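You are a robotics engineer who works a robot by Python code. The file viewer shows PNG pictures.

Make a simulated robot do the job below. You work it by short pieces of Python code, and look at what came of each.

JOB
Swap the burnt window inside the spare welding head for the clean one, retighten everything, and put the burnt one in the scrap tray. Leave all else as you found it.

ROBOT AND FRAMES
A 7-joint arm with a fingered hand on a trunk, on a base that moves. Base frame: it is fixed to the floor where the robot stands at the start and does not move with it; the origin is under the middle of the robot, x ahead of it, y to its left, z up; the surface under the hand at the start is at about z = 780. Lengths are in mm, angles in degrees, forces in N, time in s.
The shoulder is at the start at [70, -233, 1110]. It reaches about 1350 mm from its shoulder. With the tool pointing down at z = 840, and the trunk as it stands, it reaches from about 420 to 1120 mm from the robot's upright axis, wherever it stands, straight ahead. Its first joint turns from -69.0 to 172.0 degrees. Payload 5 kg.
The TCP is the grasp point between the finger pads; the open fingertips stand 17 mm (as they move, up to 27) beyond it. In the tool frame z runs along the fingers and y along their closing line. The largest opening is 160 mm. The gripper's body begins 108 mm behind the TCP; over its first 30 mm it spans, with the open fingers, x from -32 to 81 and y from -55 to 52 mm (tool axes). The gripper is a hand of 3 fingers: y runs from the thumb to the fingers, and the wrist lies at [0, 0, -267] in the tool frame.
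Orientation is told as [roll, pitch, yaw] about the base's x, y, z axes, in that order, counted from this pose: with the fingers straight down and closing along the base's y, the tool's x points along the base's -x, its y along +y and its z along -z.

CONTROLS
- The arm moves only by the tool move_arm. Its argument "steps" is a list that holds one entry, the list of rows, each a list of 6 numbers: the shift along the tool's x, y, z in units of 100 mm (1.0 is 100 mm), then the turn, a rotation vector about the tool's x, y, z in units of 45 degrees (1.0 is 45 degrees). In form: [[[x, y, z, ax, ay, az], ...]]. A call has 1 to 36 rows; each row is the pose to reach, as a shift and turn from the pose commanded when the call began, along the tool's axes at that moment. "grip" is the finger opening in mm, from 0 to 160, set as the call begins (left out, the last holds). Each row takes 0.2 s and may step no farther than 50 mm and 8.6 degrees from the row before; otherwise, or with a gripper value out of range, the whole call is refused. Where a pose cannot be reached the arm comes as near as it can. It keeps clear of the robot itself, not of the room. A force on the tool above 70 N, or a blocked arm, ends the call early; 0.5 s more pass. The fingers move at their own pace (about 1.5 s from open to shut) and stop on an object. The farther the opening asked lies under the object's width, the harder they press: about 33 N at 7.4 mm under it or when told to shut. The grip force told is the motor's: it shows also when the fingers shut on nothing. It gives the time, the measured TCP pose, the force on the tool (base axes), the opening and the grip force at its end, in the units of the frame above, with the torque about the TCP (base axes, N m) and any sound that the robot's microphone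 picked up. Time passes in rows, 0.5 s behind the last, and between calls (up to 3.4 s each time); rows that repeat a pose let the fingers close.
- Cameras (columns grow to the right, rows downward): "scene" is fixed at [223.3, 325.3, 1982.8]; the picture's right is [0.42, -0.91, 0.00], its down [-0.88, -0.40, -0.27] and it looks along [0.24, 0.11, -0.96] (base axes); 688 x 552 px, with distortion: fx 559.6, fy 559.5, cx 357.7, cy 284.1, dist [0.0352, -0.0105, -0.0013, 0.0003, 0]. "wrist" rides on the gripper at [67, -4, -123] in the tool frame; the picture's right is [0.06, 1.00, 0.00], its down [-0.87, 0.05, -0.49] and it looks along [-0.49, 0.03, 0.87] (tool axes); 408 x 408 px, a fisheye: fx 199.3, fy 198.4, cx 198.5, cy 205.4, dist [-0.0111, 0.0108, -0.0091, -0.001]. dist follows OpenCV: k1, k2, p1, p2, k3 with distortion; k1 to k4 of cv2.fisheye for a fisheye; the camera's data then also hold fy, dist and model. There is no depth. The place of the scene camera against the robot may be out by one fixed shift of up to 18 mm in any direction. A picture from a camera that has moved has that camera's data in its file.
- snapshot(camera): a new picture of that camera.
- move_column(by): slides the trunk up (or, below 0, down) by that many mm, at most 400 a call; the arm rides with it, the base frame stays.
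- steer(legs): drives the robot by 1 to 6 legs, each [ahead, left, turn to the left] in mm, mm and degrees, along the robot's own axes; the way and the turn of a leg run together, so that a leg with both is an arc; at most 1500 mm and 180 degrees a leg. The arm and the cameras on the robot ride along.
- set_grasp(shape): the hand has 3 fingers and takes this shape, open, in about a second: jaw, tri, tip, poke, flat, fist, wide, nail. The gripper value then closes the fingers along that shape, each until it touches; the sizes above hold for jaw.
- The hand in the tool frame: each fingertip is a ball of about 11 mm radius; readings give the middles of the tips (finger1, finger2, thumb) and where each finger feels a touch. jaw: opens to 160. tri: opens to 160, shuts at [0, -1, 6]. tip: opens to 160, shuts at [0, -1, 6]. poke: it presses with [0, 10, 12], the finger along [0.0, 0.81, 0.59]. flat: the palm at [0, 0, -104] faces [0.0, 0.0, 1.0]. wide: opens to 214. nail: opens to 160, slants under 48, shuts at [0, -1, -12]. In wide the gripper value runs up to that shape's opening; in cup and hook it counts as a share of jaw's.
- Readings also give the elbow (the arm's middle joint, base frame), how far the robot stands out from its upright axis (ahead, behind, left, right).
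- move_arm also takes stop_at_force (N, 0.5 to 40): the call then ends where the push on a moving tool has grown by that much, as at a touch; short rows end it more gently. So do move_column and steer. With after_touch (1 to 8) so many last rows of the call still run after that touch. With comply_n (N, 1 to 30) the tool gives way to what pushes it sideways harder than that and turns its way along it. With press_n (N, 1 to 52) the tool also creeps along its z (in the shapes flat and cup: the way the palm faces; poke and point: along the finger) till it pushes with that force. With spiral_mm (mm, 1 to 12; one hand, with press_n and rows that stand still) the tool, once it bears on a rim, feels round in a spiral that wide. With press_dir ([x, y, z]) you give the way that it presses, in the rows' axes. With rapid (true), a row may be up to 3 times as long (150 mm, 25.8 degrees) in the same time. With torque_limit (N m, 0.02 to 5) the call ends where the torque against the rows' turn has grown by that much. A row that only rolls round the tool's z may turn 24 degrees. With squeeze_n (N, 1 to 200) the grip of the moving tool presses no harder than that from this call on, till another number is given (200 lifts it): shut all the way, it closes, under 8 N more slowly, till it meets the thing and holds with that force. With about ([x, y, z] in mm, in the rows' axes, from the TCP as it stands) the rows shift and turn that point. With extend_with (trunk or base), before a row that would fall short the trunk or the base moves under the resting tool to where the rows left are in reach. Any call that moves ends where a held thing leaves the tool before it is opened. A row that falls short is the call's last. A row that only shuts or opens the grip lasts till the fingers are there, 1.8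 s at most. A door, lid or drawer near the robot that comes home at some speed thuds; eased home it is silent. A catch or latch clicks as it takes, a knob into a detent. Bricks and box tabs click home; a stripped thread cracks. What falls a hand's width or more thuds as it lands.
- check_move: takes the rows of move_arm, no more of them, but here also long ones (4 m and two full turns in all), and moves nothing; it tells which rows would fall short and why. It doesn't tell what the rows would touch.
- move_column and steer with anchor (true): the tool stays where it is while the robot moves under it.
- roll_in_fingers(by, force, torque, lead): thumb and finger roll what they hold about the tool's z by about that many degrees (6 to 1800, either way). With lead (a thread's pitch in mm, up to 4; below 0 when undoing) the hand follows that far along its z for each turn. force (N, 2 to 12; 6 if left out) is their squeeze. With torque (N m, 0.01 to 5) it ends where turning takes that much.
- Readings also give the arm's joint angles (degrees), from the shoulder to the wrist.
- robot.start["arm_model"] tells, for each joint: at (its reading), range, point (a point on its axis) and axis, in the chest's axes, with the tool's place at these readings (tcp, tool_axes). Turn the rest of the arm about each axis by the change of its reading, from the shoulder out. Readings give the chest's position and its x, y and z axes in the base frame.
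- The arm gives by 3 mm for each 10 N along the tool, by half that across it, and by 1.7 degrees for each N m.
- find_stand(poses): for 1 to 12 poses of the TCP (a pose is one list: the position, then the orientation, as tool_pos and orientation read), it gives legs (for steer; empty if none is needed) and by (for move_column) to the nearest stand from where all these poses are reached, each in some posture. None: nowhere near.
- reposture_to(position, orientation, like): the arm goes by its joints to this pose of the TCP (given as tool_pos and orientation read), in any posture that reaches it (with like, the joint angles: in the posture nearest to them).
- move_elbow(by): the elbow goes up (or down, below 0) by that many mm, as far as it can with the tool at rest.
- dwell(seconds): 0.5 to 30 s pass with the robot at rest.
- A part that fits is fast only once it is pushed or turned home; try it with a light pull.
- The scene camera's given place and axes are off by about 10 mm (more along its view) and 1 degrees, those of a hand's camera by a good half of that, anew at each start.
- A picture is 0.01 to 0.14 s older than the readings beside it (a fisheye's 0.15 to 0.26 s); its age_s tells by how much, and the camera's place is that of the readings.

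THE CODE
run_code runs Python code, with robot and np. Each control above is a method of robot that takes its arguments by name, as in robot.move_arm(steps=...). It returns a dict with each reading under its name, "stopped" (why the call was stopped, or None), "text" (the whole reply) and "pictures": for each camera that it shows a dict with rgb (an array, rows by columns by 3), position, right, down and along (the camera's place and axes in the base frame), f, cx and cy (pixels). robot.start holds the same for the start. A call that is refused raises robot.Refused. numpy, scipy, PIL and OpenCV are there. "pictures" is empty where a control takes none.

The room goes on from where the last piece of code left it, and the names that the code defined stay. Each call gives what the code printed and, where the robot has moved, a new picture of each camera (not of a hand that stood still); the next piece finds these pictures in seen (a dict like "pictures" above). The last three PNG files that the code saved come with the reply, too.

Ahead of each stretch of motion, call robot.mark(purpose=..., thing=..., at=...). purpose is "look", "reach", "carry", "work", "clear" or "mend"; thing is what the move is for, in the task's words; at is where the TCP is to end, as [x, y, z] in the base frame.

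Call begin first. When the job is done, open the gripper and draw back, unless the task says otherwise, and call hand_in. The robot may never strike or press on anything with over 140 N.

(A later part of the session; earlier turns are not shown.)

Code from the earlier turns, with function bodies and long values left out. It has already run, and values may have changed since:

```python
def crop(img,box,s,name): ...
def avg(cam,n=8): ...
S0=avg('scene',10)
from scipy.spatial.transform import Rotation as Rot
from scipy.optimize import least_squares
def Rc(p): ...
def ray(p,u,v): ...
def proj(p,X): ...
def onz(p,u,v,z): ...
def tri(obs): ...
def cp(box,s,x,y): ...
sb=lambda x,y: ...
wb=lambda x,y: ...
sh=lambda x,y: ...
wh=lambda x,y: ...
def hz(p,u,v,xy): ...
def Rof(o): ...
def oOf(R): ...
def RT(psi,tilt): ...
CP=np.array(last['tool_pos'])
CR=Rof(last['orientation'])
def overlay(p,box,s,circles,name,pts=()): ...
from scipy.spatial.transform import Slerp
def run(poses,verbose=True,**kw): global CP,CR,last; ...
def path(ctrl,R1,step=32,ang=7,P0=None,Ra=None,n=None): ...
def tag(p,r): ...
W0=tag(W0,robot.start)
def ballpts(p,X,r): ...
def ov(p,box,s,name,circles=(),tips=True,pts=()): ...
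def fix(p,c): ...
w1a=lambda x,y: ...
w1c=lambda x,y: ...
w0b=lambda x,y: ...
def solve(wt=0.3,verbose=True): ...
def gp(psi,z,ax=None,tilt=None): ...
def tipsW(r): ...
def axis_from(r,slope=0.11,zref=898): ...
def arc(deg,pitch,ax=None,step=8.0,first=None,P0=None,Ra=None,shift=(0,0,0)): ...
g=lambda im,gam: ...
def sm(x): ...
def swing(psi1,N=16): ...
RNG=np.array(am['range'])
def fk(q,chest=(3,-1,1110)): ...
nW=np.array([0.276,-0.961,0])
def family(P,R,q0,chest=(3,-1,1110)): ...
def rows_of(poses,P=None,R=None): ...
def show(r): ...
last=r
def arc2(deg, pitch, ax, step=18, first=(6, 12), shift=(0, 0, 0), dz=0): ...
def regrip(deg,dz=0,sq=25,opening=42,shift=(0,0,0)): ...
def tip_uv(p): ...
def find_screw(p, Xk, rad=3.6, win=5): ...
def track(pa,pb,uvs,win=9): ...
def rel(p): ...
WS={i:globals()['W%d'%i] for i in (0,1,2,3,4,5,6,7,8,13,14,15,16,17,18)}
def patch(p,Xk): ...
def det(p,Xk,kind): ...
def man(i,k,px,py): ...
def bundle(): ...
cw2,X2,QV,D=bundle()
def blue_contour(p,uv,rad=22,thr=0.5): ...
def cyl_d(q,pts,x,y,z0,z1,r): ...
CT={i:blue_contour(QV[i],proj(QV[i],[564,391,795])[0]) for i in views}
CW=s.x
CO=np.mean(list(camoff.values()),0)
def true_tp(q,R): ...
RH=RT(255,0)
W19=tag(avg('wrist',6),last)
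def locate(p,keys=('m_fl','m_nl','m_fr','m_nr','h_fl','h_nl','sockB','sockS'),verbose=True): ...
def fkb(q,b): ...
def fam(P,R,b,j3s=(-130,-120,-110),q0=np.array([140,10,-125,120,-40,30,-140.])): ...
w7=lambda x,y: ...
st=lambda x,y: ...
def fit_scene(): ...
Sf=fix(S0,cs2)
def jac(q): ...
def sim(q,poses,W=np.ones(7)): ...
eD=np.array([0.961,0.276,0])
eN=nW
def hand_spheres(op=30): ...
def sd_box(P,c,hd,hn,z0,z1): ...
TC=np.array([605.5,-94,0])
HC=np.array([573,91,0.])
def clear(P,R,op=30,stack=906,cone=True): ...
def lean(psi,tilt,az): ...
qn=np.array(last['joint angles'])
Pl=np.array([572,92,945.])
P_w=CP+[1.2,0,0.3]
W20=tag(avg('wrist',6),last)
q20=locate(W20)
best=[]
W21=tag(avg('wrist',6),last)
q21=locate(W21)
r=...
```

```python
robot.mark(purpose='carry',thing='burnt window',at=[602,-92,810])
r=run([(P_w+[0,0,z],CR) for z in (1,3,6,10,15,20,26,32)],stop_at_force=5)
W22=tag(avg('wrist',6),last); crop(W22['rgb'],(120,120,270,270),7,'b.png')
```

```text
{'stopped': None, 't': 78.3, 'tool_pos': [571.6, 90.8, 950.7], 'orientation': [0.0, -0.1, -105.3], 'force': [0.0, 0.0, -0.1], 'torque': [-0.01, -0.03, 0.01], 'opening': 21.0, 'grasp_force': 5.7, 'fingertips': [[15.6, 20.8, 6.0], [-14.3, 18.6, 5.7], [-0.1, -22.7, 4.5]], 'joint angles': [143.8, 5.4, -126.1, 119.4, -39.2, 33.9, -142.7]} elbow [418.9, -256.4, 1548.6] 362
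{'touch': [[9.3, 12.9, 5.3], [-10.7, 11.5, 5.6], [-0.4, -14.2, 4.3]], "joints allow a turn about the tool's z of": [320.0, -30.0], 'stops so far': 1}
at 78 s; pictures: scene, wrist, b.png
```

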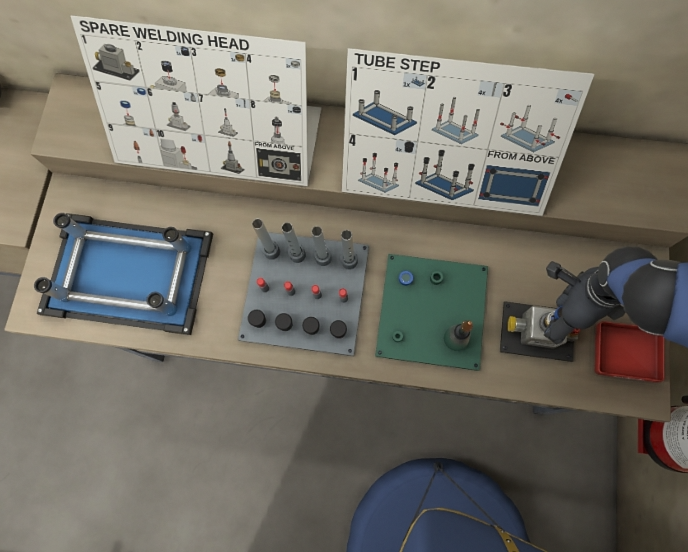

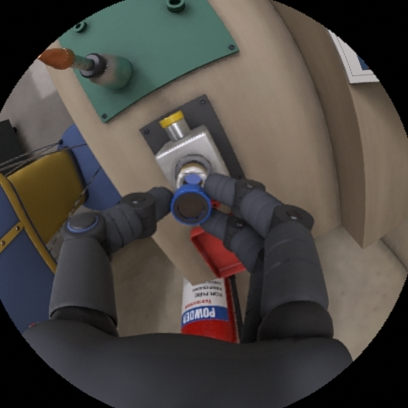

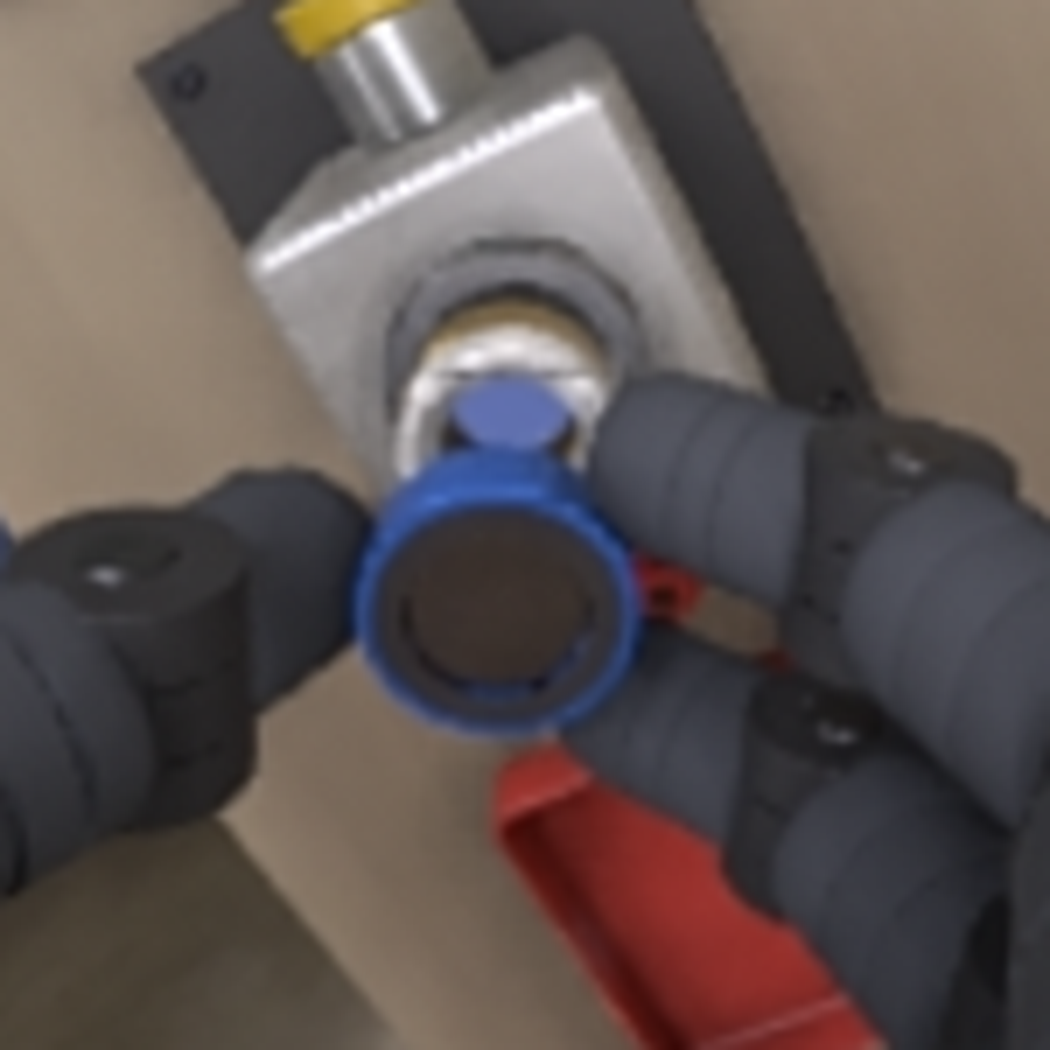

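```python
Rt=lean(238,22,76); Pt=TC-6*eN-2*eD; Pt[2]=810
ps=path([[583,55,955],[Pt[0],Pt[1]+20,935],[Pt[0],Pt[1],880],[Pt[0],Pt[1],835]],Rt,step=24)
# let the lean lead the travel
sl=Slerp([0,1],Rot.from_matrix([CR,Rt])); N=len(ps)
ps=[(p,sl(sm((i+1)/N/0.7)).as_matrix()) for i,(p,_) in enumerate(ps)]
o=sim(last['joint angles'],ps)
for (p,R),q in zip(ps,o): print(p,q,round(fk(q)[2]@nW),{k:round(v) for k,v in clear(p,R).items()})
print(clear(Pt,Rt,40)); fam(Pt,Rt,(0,0,0,0),(-127,-135))
k=N//2
r=run(ps[:k]); print('predicted',o[k-1])
```

```text
[572.2  85.3 951.1] [ 143.6    5.4 -126.9  119.   -39.5   34.2 -143.3] 362 {'table': 150, 'traywall': 160, 'head': 29, 'cone': 115}
[575.   74.7 951. ] [ 143.9    5.1 -127.6  118.8  -40.4   35.  -143.1] 359 {'table': 150, 'traywall': 155, 'head': 28, 'cone': 124}
[578.5  60.  949.8] [ 144.2    4.6 -128.6  118.6  -41.7   36.2 -142.9] 354 {'table': 148, 'traywall': 147, 'head': 27, 'cone': 136}
[582.3  41.4 947. ] [ 144.5    3.9 -130.   118.3  -43.2   37.3 -142.6] 347 {'table': 145, 'traywall': 138, 'head': 30, 'cone': 149}
[586.3  20.1 942.3] [ 144.6    3.1 -131.7  118.1  -44.9   38.4 -142.4] 341 {'table': 140, 'traywall': 129, 'head': 41, 'cone': 165}
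[590.2  -2.2 935.4] [ 144.5    2.3 -133.5  117.9  -46.5   39.1 -142.1] 334 {'table': 132, 'traywall': 117, 'head': 53, 'cone': 177}
[593.7 -23.9 926.3] [ 144.     1.4 -135.4  117.7  -48.    39.5 -141.9] 328 {'table': 123, 'traywall': 105, 'head': 58, 'cone': 188}
[596.6 -43.4 915.2] [ 143.2    0.6 -137.1  117.6  -49.1   39.5 -141.5] 323 {'table': 112, 'traywall': 94, 'head': 60, 'cone': 199}
[598.8 -59.5 902.7] [ 142.2    0.  -138.7  117.6  -49.9   39.1 -141.1] 320 {'table': 99, 'traywall': 82, 'head': 62, 'cone': 209}
[600.3 -71.6 889.3] [ 141.2   -0.2 -139.8  117.7  -50.1   38.1 -140.8] 321 {'table': 86, 'traywall': 71, 'head': 62, 'cone': 214}
[601.2 -80.  875.9] [ 140.1    0.  -140.7  118.1  -49.8   36.6 -140.7] 326 {'table': 72, 'traywall': 59, 'head': 62, 'cone': 219}
[601.7 -85.  863.1] [ 139.1    0.1 -141.3  118.3  -49.5   35.3 -140.5] 329 {'table': 60, 'traywall': 48, 'head': 61, 'cone': 221}
[601.9 -87.6 851.7] [ 138.1    0.1 -141.7  118.5  -49.3   34.1 -140.2] 330 {'table': 48, 'traywall': 38, 'head': 57, 'cone': 218}
[601.9 -88.6 842.2] [ 137.3   -0.1 -142.   118.5  -49.1   33.3 -139.9] 331 {'table': 39, 'traywall': 31, 'head': 54, 'cone': 215}
[601.9 -88.8 835. ] [ 136.6   -0.2 -142.2  118.5  -48.9   32.6 -139.6] 331 {'table': 32, 'traywall': 26, 'head': 52, 'cone': 211}
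{'table': np.float64(5.964102765486587), 'traywall': np.float64(7.159606811713449), 'head': np.float64(42.87716646377845), 'cone': np.float64(200.87063986870322)}
   [ 122.9   10.  -127.   116.8  -71.1   24.9 -143.8] [ 549.  -301.1 1395.7] 441 0.0 ok
   [ 128.9    5.1 -135.   117.6  -60.2   27.9 -141.6] [ 522.  -256.8 1443.1] 391 0.0 ok
{'stopped': None, 't': 80.3, 'tool_pos': [593.3, -24.4, 928.3], 'orientation': [4.2, -15.7, -118.4], 'force': [0.4, 0.5, -0.3], 'torque': [0.0, 0.01, -0.01], 'opening': 19.9, 'grasp_force': 5.6, 'fingertips': [[15.5, 19.4, 6.0], [-14.3, 18.6, 5.7], [-0.4, -23.8, 5.0]], 'joint angles': [143.1, 3.0, -132.7, 117.9, -51.5, 39.4, -142.3]} elbow [431.0, -235.7, 1540.7] 345
{'touch': [[8.8, 13.5, 6.1], [-10.2, 11.1, 6.2], [-0.6, -13.9, 5.4]], "joints allow a turn about the tool's z of": [320.0, -30.0], 'stops so far': 1}
predicted [ 144.     1.4 -135.4  117.7  -48.    39.5 -141.9]
at 80 s; pictures: scene, wrist
```

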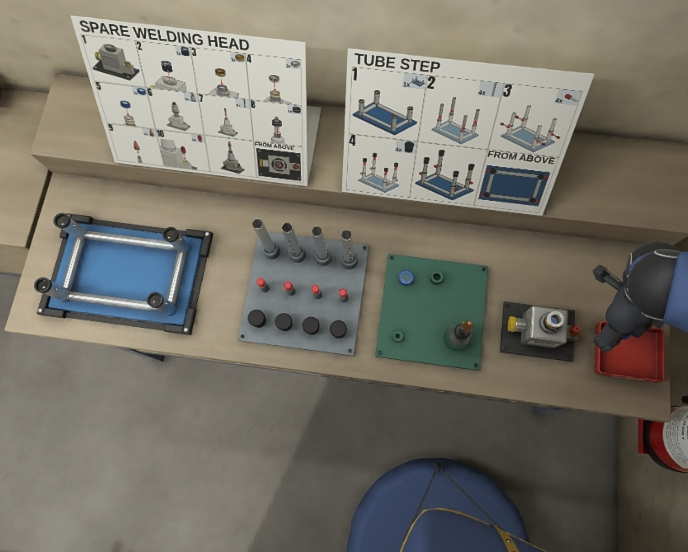

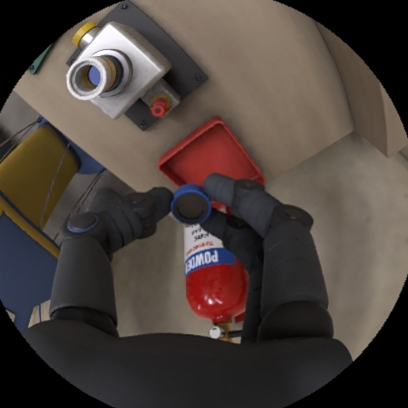

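```python
W23=tag(avg('wrist',6),last); crop(W23['rgb'],(55,10,175,130),9,'a.png')
r=run(ps[k:],verbose=False); print(r['elbow'],np.array(r['elbow'])@nW,r['stopped'])
W24=tag(avg('wrist',4),last); crop(W24['rgb'],(40,0,330,300),3.6,'b.png')
if np.array(r['elbow'])@nW<430 and not r['stopped']:
    r=run([(np.array([Pt[0],Pt[1],z]),Rt) for z in (830,825,820,816,812,809,807)],stop_at_force=2.5)
    W25=tag(avg('wrist',4),last); crop(W25['rgb'],(40,0,330,300),3.6,'c.png')
```

```text
[517.0, -277.7, 1449.4] 409.5617 None
{'stopped': "stopped in row 7: the force on the tool changed by as much as was asked; the commanded pose now lies on the row's line, as far along as the tool got", 't': 84.6, 'tool_pos': [602.3, -88.9, 807.4], 'orientation': [7.2, -20.8, -123.3], 'force': [-0.3, 0.4, 0.2], 'torque': [0.04, 0.03, 0.03], 'opening': 20.1, 'grasp_force': 5.6, 'fingertips': [[15.5, 19.4, 6.0], [-14.3, 18.6, 5.7], [-0.4, -23.8, 5.0]], 'joint angles': [127.4, 6.8, -132.1, 118.2, -63.7, 26.8, -141.7]} elbow [529.6, -271.0, 1428.5] 407
{'touch': [[9.1, 13.5, 5.6], [-9.8, 11.0, 5.8], [0.7, -16.3, 7.8]], "joints allow a turn about the tool's z of": [310.0, -30.0], 'stops so far': 1, 'stopped in row 7': "the force on the tool changed by as much as was asked; the commanded pose now lies on the row's line, as far along as the tool got"}
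at 85 s; pictures: scene, wrist, a.png, b.png, c.png
```

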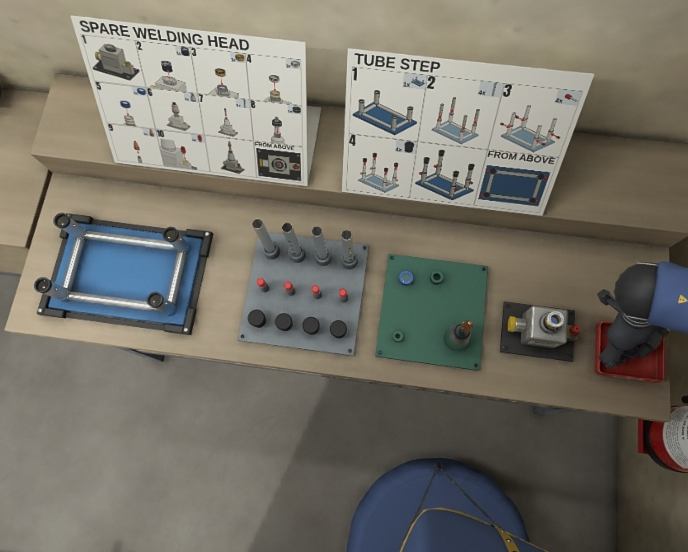

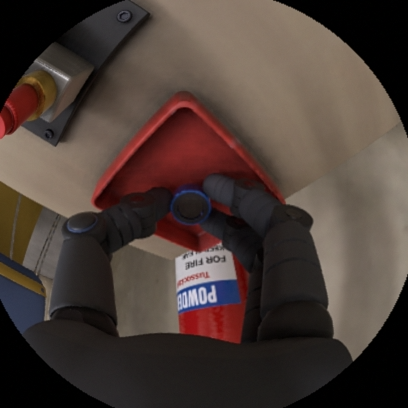

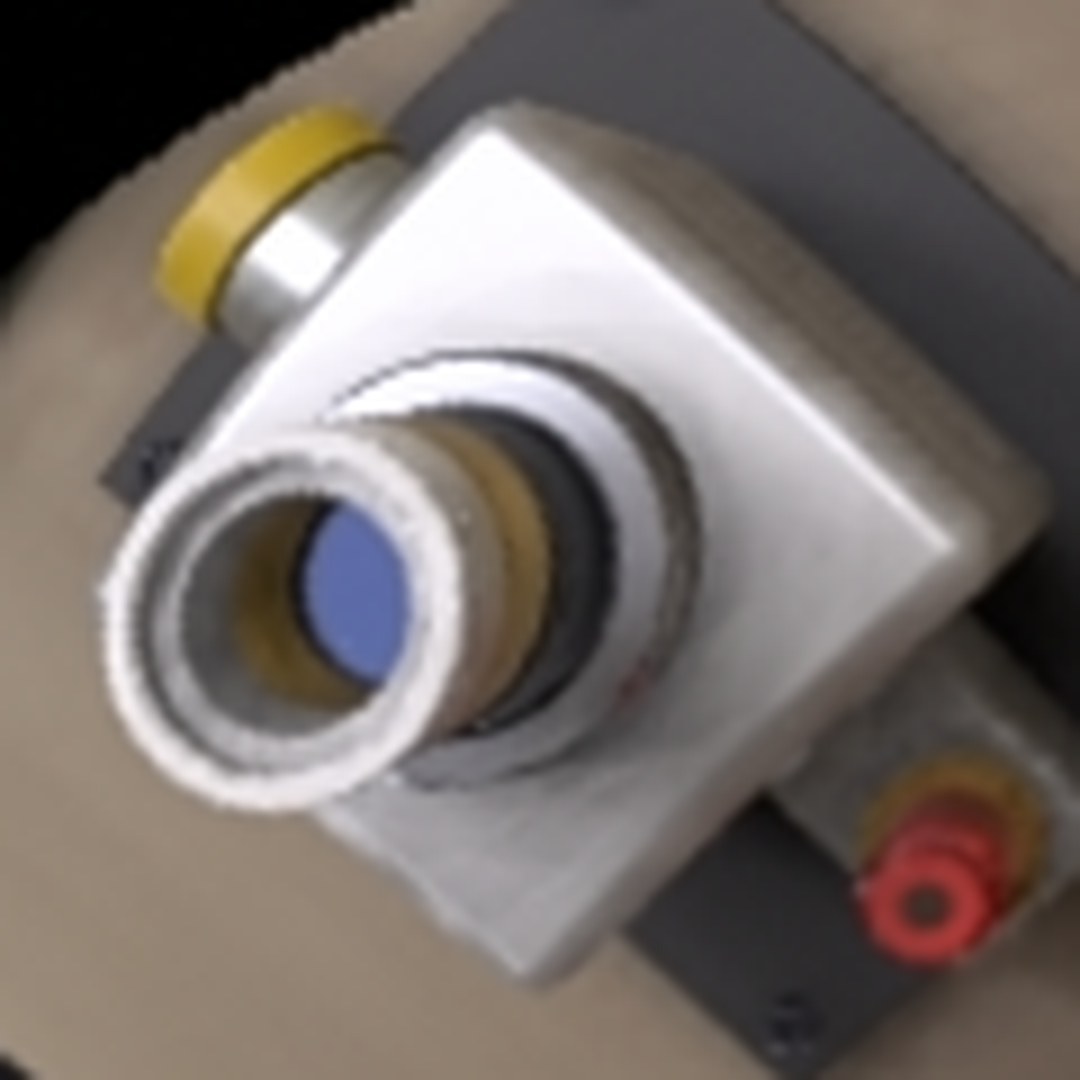

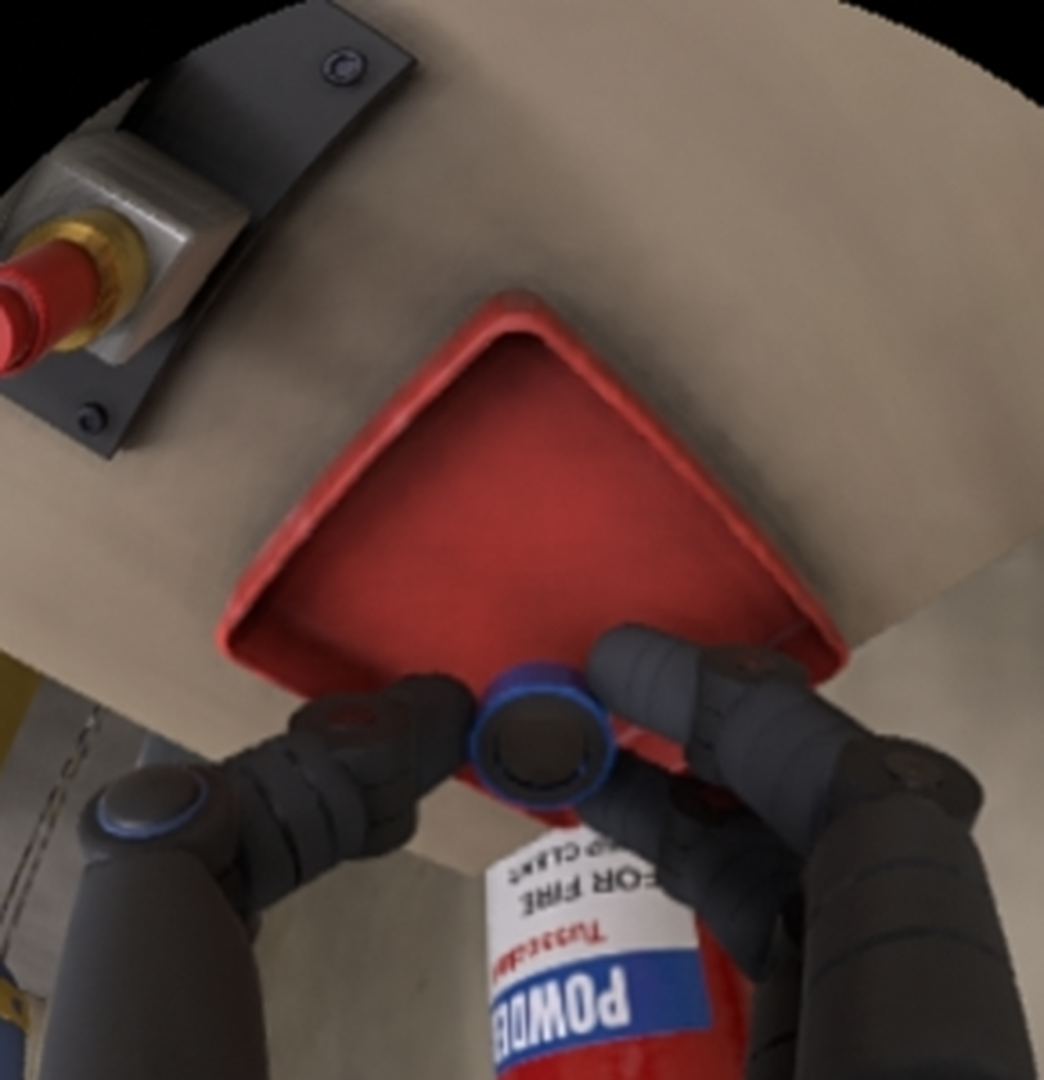

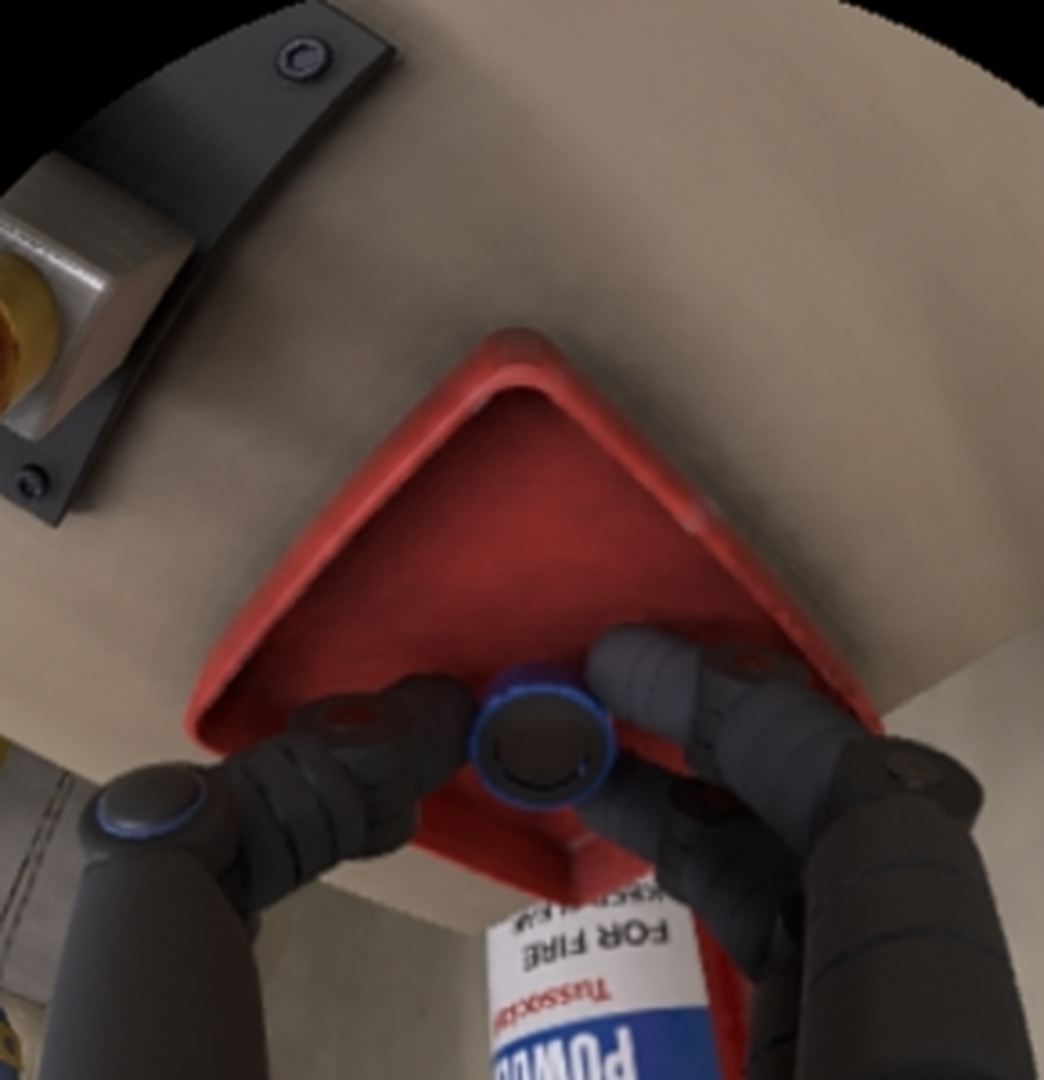

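```python
robot.mark(purpose='clear',thing='burnt window',at=[602,-89,860])
r=run([(CP+[0,0,1.5],CR)]*3,grip=40,squeeze_n=30)
W26=tag(avg('wrist',4),last); crop(W26['rgb'],(90,90,300,280),5,'a.png')
crop(S0['rgb'],(290,215,420,300),9,'b.png'); crop(W0['rgb'],(280,110,408,180),9,'c.png')
```

```text
{'stopped': None, 't': 85.6, 'tool_pos': [602.0, -88.8, 808.8], 'orientation': [7.2, -20.8, -123.3], 'force': [0.0, -0.5, 0.0], 'torque': [0.0, 0.01, -0.05], 'opening': 38.5, 'grasp_force': 0.1, 'fingertips': [[14.6, 28.6, 5.3], [-14.6, 28.9, 6.2], [-0.7, -31.5, 4.7]], 'joint angles': [127.6, 6.9, -132.1, 118.2, -63.8, 26.9, -141.7]} elbow [530.5, -272.8, 1430.9] 409
{'mean force': [-0.03, -0.18, 0.11], "joints allow a turn about the tool's z of": [310.0, -30.0], 'stops so far': 1}
at 86 s; pictures: scene, wrist, a.png, b.png, c.png
```

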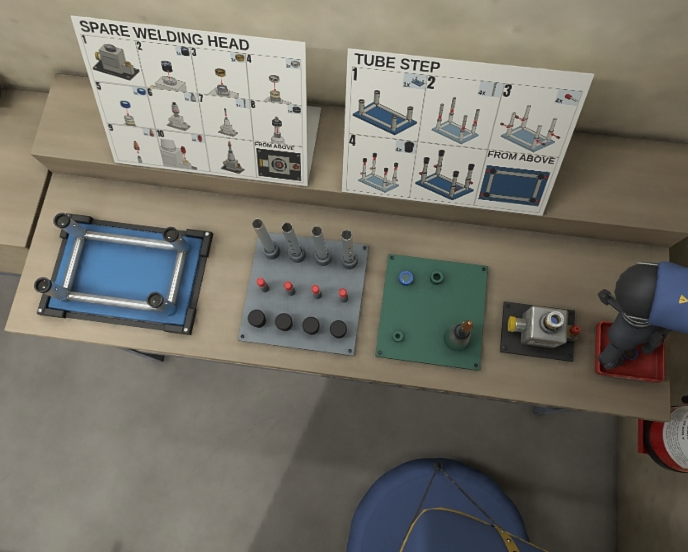

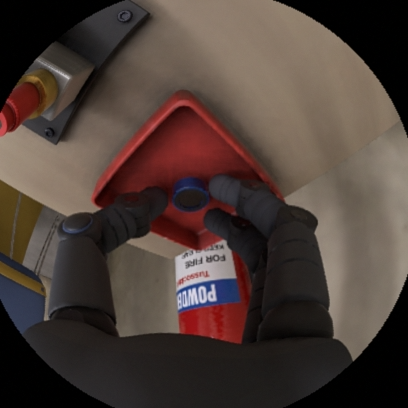

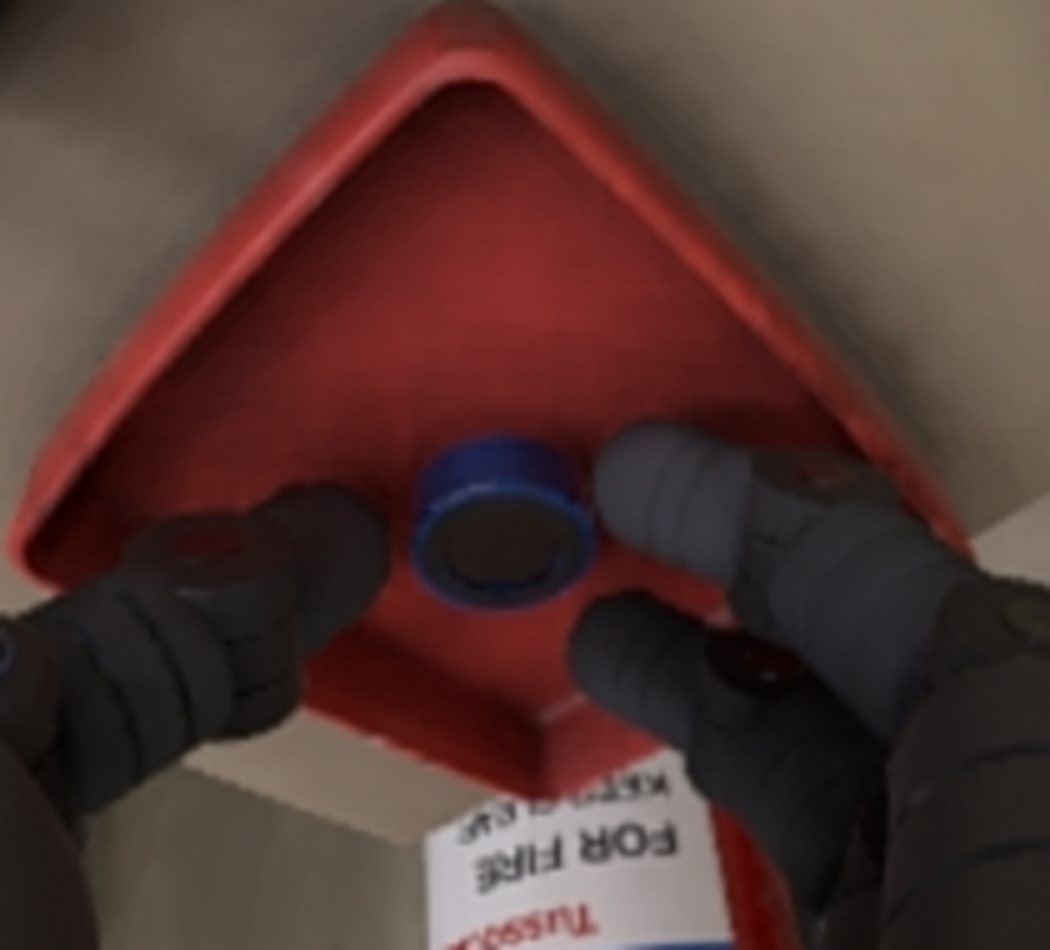

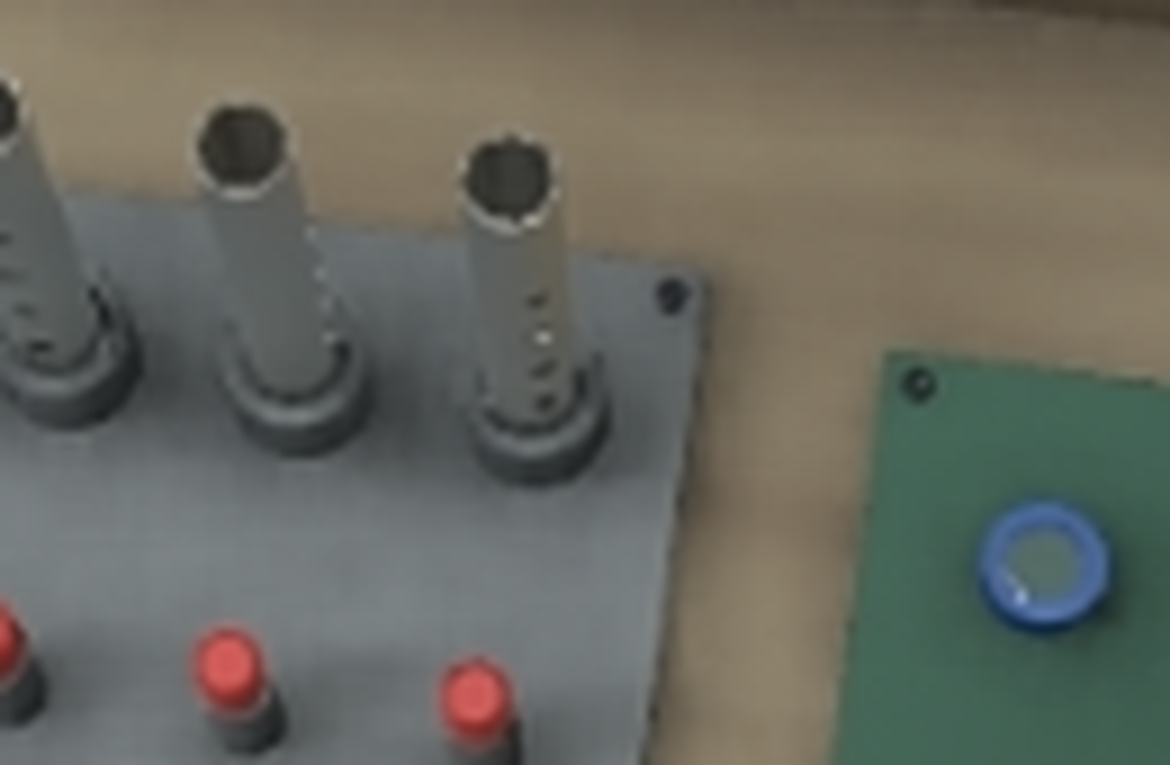

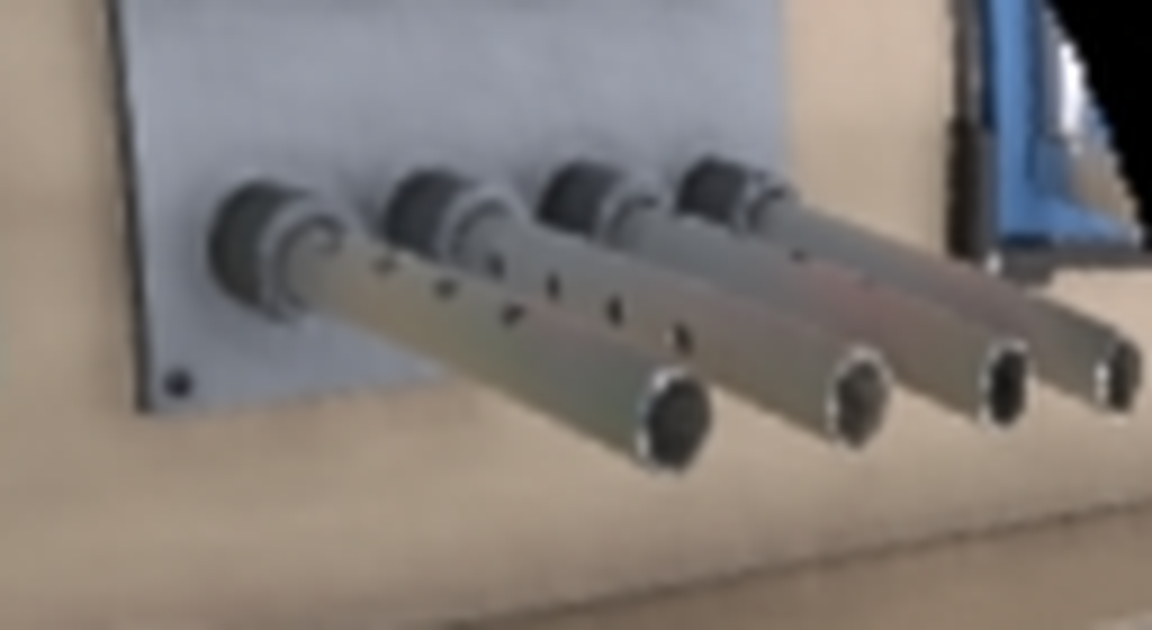

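```python
TUBE,e=tri([(QV[0],*cp((280,110),9,675,420)),(Sf,*cp((290,215),9,511,183))]); print(TUBE,e,onz(Sf,*cp((290,215),9,538,420),787))
def clear2(P,R,op=44):
    o=clear(P,R,op); S=hand_spheres(op);C=P+S[:,:3]@R.T;r=S[:,3]
    o['tube']=(sd_box(C,TUBE*[1,1,0],11,11,780,TUBE[2]+2)-r).min()
    o['sock']=(sd_box(C,X2['sockB']*[1,1,0],12,12,780,808)-r).min()
    o['shelf']=(770-C@eD-r).min()
    return {k:round(v) for k,v in o.items()}
Pc=np.array([562.8,391.6,804.5])
for psi in(215,226,240,255): print(psi,clear2(Pc,RT(psi,0)))
print('shelf foot',[onz(Sf,*uv,781)@eD for uv in[(400,213),(560,232),(668,247)]])
ps=path([[602,-89,960],[595,-10,1030],[600,150,1000],[605,300,980],[563,391,950],[563,391,850]],RH,step=36)
sl=Slerp([0,1],Rot.from_matrix([CR,RH])); N=len(ps)
ps=[(p,sl(sm(((i+1)/N-0.15)/0.45)).as_matrix()) for i,(p,_) in enumerate(ps)]
o=sim(last['joint angles'],ps)
for (p,R),q in zip(ps,o): print(p,q,round(fk(q)[2]@nW),clear2(p,R))
```

```text
[551.8 521.1 955.7] [0.018101352781960286, 0.01810135278189601] [552.5 519.6 787. ]
215 {'table': 4, 'traywall': 350, 'head': 189, 'cone': 91, 'tube': 55, 'sock': -2, 'shelf': 28}
226 {'table': 4, 'traywall': 353, 'head': 193, 'cone': 98, 'tube': 58, 'sock': -1, 'shelf': 33}
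240 {'table': 4, 'traywall': 360, 'head': 202, 'cone': 104, 'tube': 47, 'sock': 1, 'shelf': 43}
255 {'table': 4, 'traywall': 371, 'head': 214, 'cone': 103, 'tube': 32, 'sock': 9, 'shelf': 52}
shelf foot [np.float64(805.0192298301694), np.float64(806.6941533295327), np.float64(802.0839759734924)]
[602.2 -88.4 827.7] [ 128.6    7.1 -131.9  117.5  -64.2   28.4 -142.9] 408 {'table': 23, 'traywall': 18, 'head': 49, 'cone': 208, 'tube': 454, 'sock': 307, 'shelf': 101}
[602.  -86.3 848.7] [ 130.3    7.3 -131.2  117.5  -64.9   30.2 -143.6] 407 {'table': 44, 'traywall': 34, 'head': 53, 'cone': 216, 'tube': 457, 'sock': 313, 'shelf': 101}
[601.7 -82.1 870.8] [ 132.     7.4 -130.4  117.2  -65.6   32.3 -144.3] 404 {'table': 66, 'traywall': 54, 'head': 60, 'cone': 220, 'tube': 459, 'sock': 319, 'shelf': 100}
[601.3 -75.1 892.9] [ 133.7    7.2 -129.4  116.7  -66.3   34.5 -144.9] 399 {'table': 89, 'traywall': 73, 'head': 64, 'cone': 218, 'tube': 460, 'sock': 324, 'shelf': 98}
[600.9 -64.7 914.1] [ 135.3    7.  -128.3  116.2  -66.7   36.4 -145.7] 394 {'table': 110, 'traywall': 92, 'head': 71, 'cone': 217, 'tube': 460, 'sock': 328, 'shelf': 97}
[600.4 -50.5 933.6] [ 136.6    7.1 -126.9  115.7  -66.6   37.9 -146.6] 392 {'table': 130, 'traywall': 112, 'head': 76, 'cone': 212, 'tube': 451, 'sock': 331, 'shelf': 97}
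[599.9 -32.2 950.7] [ 137.7    7.3 -125.3  115.1  -66.1   39.  -147.5] 390 {'table': 147, 'traywall': 130, 'head': 79, 'cone': 206, 'tube': 439, 'sock': 332, 'shelf': 98}
[599.5  -9.9 964.8] [ 138.3    7.3 -123.5  114.5  -65.1   39.6 -148.1] 389 {'table': 162, 'traywall': 144, 'head': 74, 'cone': 192, 'tube': 424, 'sock': 331, 'shelf': 98}
[599.   16.2 975.8] [ 138.6    7.3 -121.6  113.7  -63.8   39.9 -148.5] 387 {'table': 173, 'traywall': 159, 'head': 65, 'cone': 175, 'tube': 406, 'sock': 317, 'shelf': 98}
[598.6  45.8 983.5] [ 138.3    6.9 -119.7  112.7  -62.3   39.8 -148.7] 383 {'table': 181, 'traywall': 173, 'head': 61, 'cone': 154, 'tube': 386, 'sock': 298, 'shelf': 97}
[598.   78.1 988. ] [ 137.8    6.2 -117.8  111.5  -60.7   39.4 -148.6] 377 {'table': 186, 'traywall': 186, 'head': 64, 'cone': 127, 'tube': 363, 'sock': 275, 'shelf': 94}
[597.3 112.5 989.6] [ 137.     5.  -116.1  110.1  -59.1   38.7 -148.4] 367 {'table': 188, 'traywall': 202, 'head': 68, 'cone': 99, 'tube': 338, 'sock': 251, 'shelf': 91}
[596.2 147.9 988.6] [ 136.     3.4 -114.6  108.4  -57.6   38.1 -148. ] 353 {'table': 187, 'traywall': 221, 'head': 75, 'cone': 72, 'tube': 311, 'sock': 226, 'shelf': 86}
[594.6 183.4 985.2] [ 134.9    1.3 -113.3  106.5  -56.5   37.5 -147.5] 335 {'table': 184, 'traywall': 242, 'head': 84, 'cone': 48, 'tube': 282, 'sock': 201, 'shelf': 79}
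[592.5 217.9 979.9] [ 134.    -1.3 -112.4  104.1  -55.8   37.2 -146.9] 311 {'table': 179, 'traywall': 264, 'head': 103, 'cone': 35, 'tube': 253, 'sock': 179, 'shelf': 71}
[589.9 250.6 972.9] [ 133.2   -4.3 -111.8  101.5  -55.6   37.3 -146. ] 283 {'table': 172, 'traywall': 287, 'head': 125, 'cone': 35, 'tube': 223, 'sock': 160, 'shelf': 65}
[586.7 280.7 964.3] [ 132.4   -7.3 -111.5   98.9  -55.6   37.4 -145.3] 256 {'table': 163, 'traywall': 308, 'head': 142, 'cone': 38, 'tube': 194, 'sock': 144, 'shelf': 60}
[583.  307.5 954.5] [ 131.6  -10.  -111.2   96.5  -55.5   37.4 -144.6] 231 {'table': 153, 'traywall': 328, 'head': 159, 'cone': 52, 'tube': 167, 'sock': 130, 'shelf': 56}
[579.2 330.5 943.4] [ 130.8  -12.4 -111.1   94.5  -55.3   37.2 -144. ] 210 {'table': 142, 'traywall': 344, 'head': 175, 'cone': 71, 'tube': 142, 'sock': 119, 'shelf': 53}
[575.3 349.5 931.2] [ 130.   -14.4 -111.2   92.9  -55.2   36.9 -143.4] 192 {'table': 130, 'traywall': 357, 'head': 189, 'cone': 88, 'tube': 120, 'sock': 106, 'shelf': 52}
[571.6 364.5 918.1] [ 129.1  -16.1 -111.3   91.6  -54.9   36.4 -142.9] 177 {'table': 117, 'traywall': 366, 'head': 199, 'cone': 102, 'tube': 100, 'sock': 93, 'shelf': 51}
[568.4 375.7 904.3] [ 128.2  -17.4 -111.6   90.7  -54.6   35.7 -142.4] 165 {'table': 103, 'traywall': 373, 'head': 206, 'cone': 110, 'tube': 82, 'sock': 80, 'shelf': 51}
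[565.9 383.4 890.1] [ 127.2  -18.5 -112.    90.2  -54.3   34.9 -142. ] 157 {'table': 89, 'traywall': 376, 'head': 211, 'cone': 109, 'tube': 66, 'sock': 67, 'shelf': 51}
[564.2 388.1 875.9] [ 126.3  -19.2 -112.4   89.9  -54.    34.  -141.6] 151 {'table': 75, 'traywall': 377, 'head': 214, 'cone': 107, 'tube': 53, 'sock': 55, 'shelf': 52}
[563.3 390.4 862.4] [ 125.4  -19.7 -112.9   89.8  -53.6   33.1 -141.4] 148 {'table': 61, 'traywall': 377, 'head': 215, 'cone': 105, 'tube': 43, 'sock': 44, 'shelf': 52}
[563. 391. 850.] [ 124.5  -20.1 -113.4   89.9  -53.3   32.3 -141.2] 146 {'table': 49, 'traywall': 375, 'head': 215, 'cone': 104, 'tube': 37, 'sock': 33, 'shelf': 52}
at 86 s; pictures: none, as the robot has not moved
```

```python
print(robot.check_move(steps=[rows_of(ps+[(Pc,RH)])])['text'])
robot.mark(purpose='reach',thing='clean window',at=Pc.tolist())
ps[-1]=(np.array([563,391.3,846]),RH)
r=run(ps,grip=44)
W27=tag(avg('wrist',6),last); q27=locate(W27); t27=true_tp(q27,RH); print(t27)
c27=blue_contour(q27,proj(q27,[565,391,797])[0],rad=28)
s=least_squares(lambda x:cyl_d(q27,c27,x[0],x[1],x[2],x[2]+10,15.3),[565,391,792],loss='soft_l1',f_scale=0.3); print(s.x,np.abs(s.fun).mean())
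s=least_squares(lambda x:np.concatenate([cyl_d(q27,c27,*x)]+[cyl_d(QV[i],CT[i],*x) for i in (0,6,15,16,17)]),CW,loss='soft_l1',f_scale=0.3); print(s.x,np.abs(s.fun).mean()); CW=s.x
ov(q27,(120,110,270,260),7,'a.png',[(*CW[:2],CW[2],15),(*CW[:2],CW[3],15)],tips=False)
S27=avg('scene',4); crop(S27['rgb'],(490,290,680,400),6,'b.png')
```

```text
every row is in reach
fingertips at the last pose, as now bent (base frame): [[594.0, 398.0, 799.0], [586.0, 369.0, 799.0], [531.0, 399.0, 800.0]]
{'stopped': None, 't': 91.2, 'tool_pos': [564.8, 390.3, 845.4], 'orientation': [0.0, -0.1, -105.0], 'force': [-0.5, -0.6, 0.1], 'torque': [0.0, -0.04, 0.01], 'opening': 43.8, 'grasp_force': 0.0, 'fingertips': [[14.7, 31.4, 6.2], [-14.7, 33.3, 5.3], [-1.0, -34.3, 4.8]], 'joint angles': [124.4, -19.8, -112.8, 90.5, -54.0, 31.6, -140.9]} elbow [507.4, -10.8, 1388.7] 150
{"joints allow a turn about the tool's z of": [320.0, -10.0], 'stops so far': 1}
locate ['m_fl', 'h_fl', 'h_nl', 'sockB'] [0.14, 0.37, 0.18, 1.84] [1.67, -0.83, 0.15, -0.01, 0.07, -0.03]
[564.1 390.6 844.9]
[565.3 391.8 794.7] 0.24192155759972137
[564.8 391.  793.6 802.1  15.5] 0.23047916487552034
at 91 s; pictures: scene, wrist, a.png, b.png
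```

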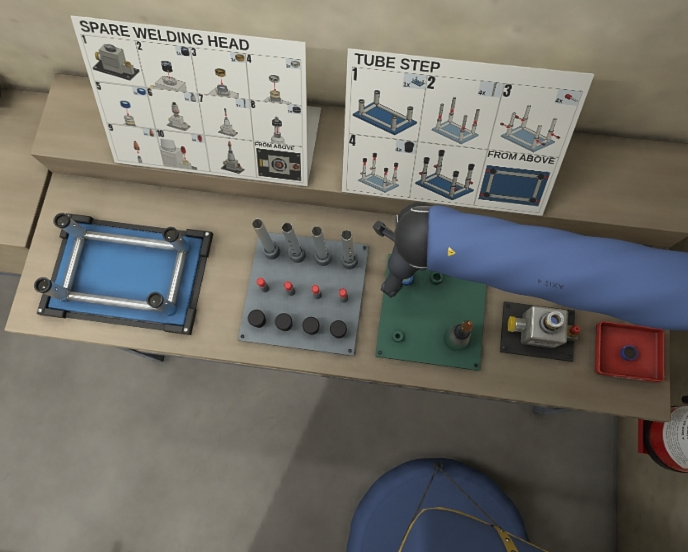

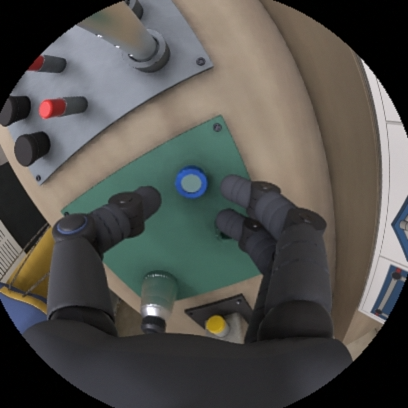

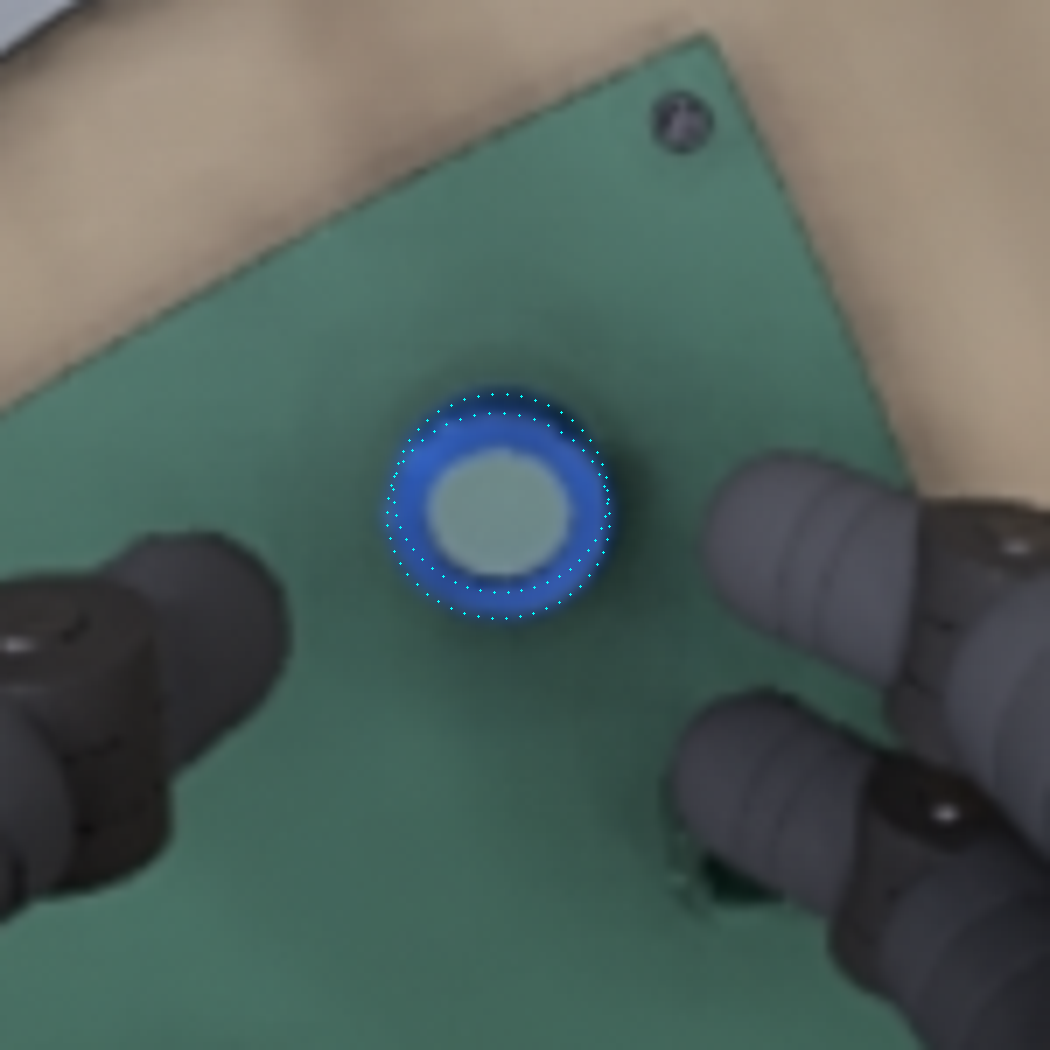

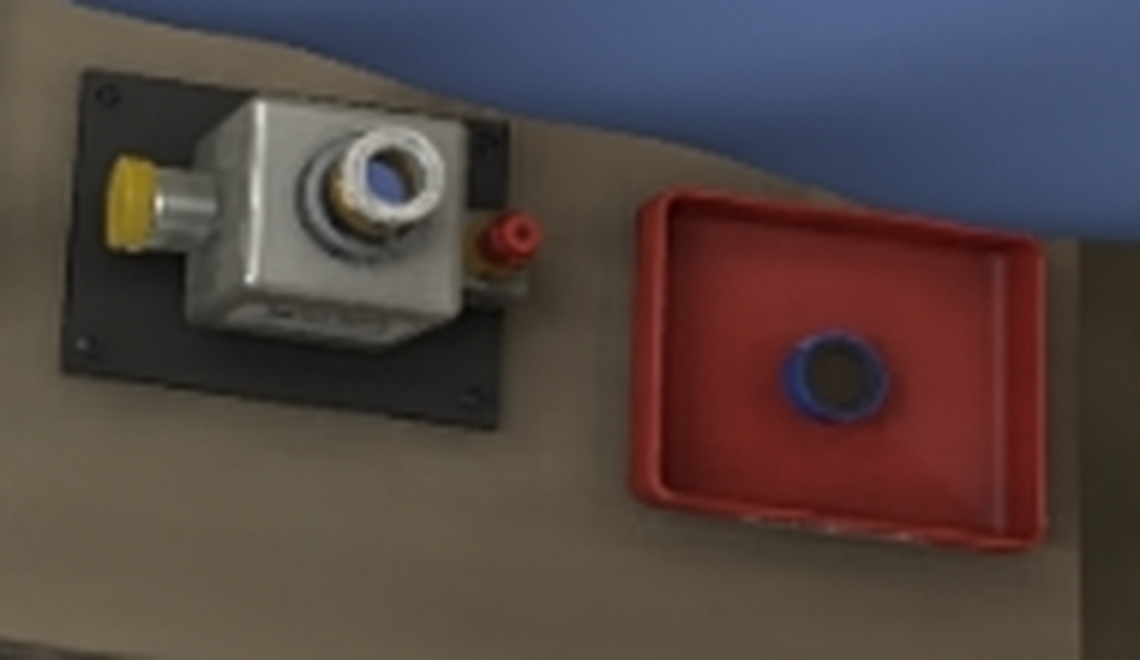

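```python
tg=CP+np.array([562.9,392.4,804.0])-t27; print(tg)
ps=[(np.array([tg[0],tg[1],tg[2]+z]),RH) for z in (32,22,14,9,5,2,0)]
r=run(ps,stop_at_force=3)
W28=tag(avg('wrist',6),last); crop(W28['rgb'],(120,120,270,270),7,'a.png')
def top_fit(p,uv=(191,204),rad=30):
    q=dict(fix(p,cw2)); # express in the tool frame via fixed mount
    return q
def cam_tool():
    # camera model in the tool frame (mean mount)
    Rm=Rot.from_matrix([WS[i]['tR'].T@Rc(fix(WS[i],cw2)) for i in WS]).mean().as_matrix()
    F=np.diag([1,-1,-1.]) # flip so that z is up: frame U = (tool x, -tool y, -tool z)
    q=dict(W0); q['position']=F@CO; q['right'],q['down'],q['along']=(F@Rm).T; return q
QT=cam_tool()
def win_in_tool(p,h=10,top=None):
    c=blue_contour(p,(191,203),rad=30)
    if top is None:
        s=least_squares(lambda x:cyl_d(QT,c,x[0],x[1],x[2]-h,x[2],15.3),[0,0,0],loss='soft_l1',f_scale=0.3); x=s.x
    else:
        s=least_squares(lambda x:cyl_d(QT,c,x[0],x[1],top-h,top,15.3),[0,0],loss='soft_l1',f_scale=0.3); x=np.r_[s.x,top]
    return np.array([x[0],-x[1],-x[2]]),round(np.abs(s.fun).mean(),2)
for n,p in(('W19',W19),('W20',W20),('W21',W21),('W22',W22),('W28',W28)): print(n,win_in_tool(p))
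```

```text
[561.8 393.1 805.1]
{'stopped': "stopped in row 7: the force on the tool changed by as much as was asked; the commanded pose now lies on the row's line, as far along as the tool got", 't': 93.8, 'tool_pos': [562.3, 392.8, 805.7], 'orientation': [-0.1, 0.0, -105.0], 'force': [-0.3, 0.9, 1.7], 'torque': [0.04, 0.04, -0.01], 'opening': 43.9, 'grasp_force': 0.1, 'fingertips': [[14.7, 31.4, 6.2], [-14.8, 32.2, 6.1], [-1.0, -34.3, 4.8]], 'joint angles': [121.7, -21.1, -114.5, 90.3, -52.9, 29.0, -140.4]} elbow [516.6, 1.4, 1365.8] 141
{'touch': [None, [-14.2, 31.2, 18.9], [1.1, -37.7, 18.4]], "joints allow a turn about the tool's z of": [320.0, -10.0], 'stops so far': 1, 'stopped in row 7': "the force on the tool changed by as much as was asked; the commanded pose now lies on the row's line, as far along as the tool got"}
W19 (array([ 0.1,  4.1, -0.5]), np.float64(0.35))
W20 (array([-0.1,  2.5, -0.4]), np.float64(0.36))
W21 (array([-0.1,  0.8, -1.4]), np.float64(0.71))
W22 (array([ 5.4,  2.3, -9.5]), np.float64(1.78))
W28 (array([-0.5,  3.8,  1.8]), np.float64(0.39))
at 94 s; pictures: scene, wrist, a.png
```

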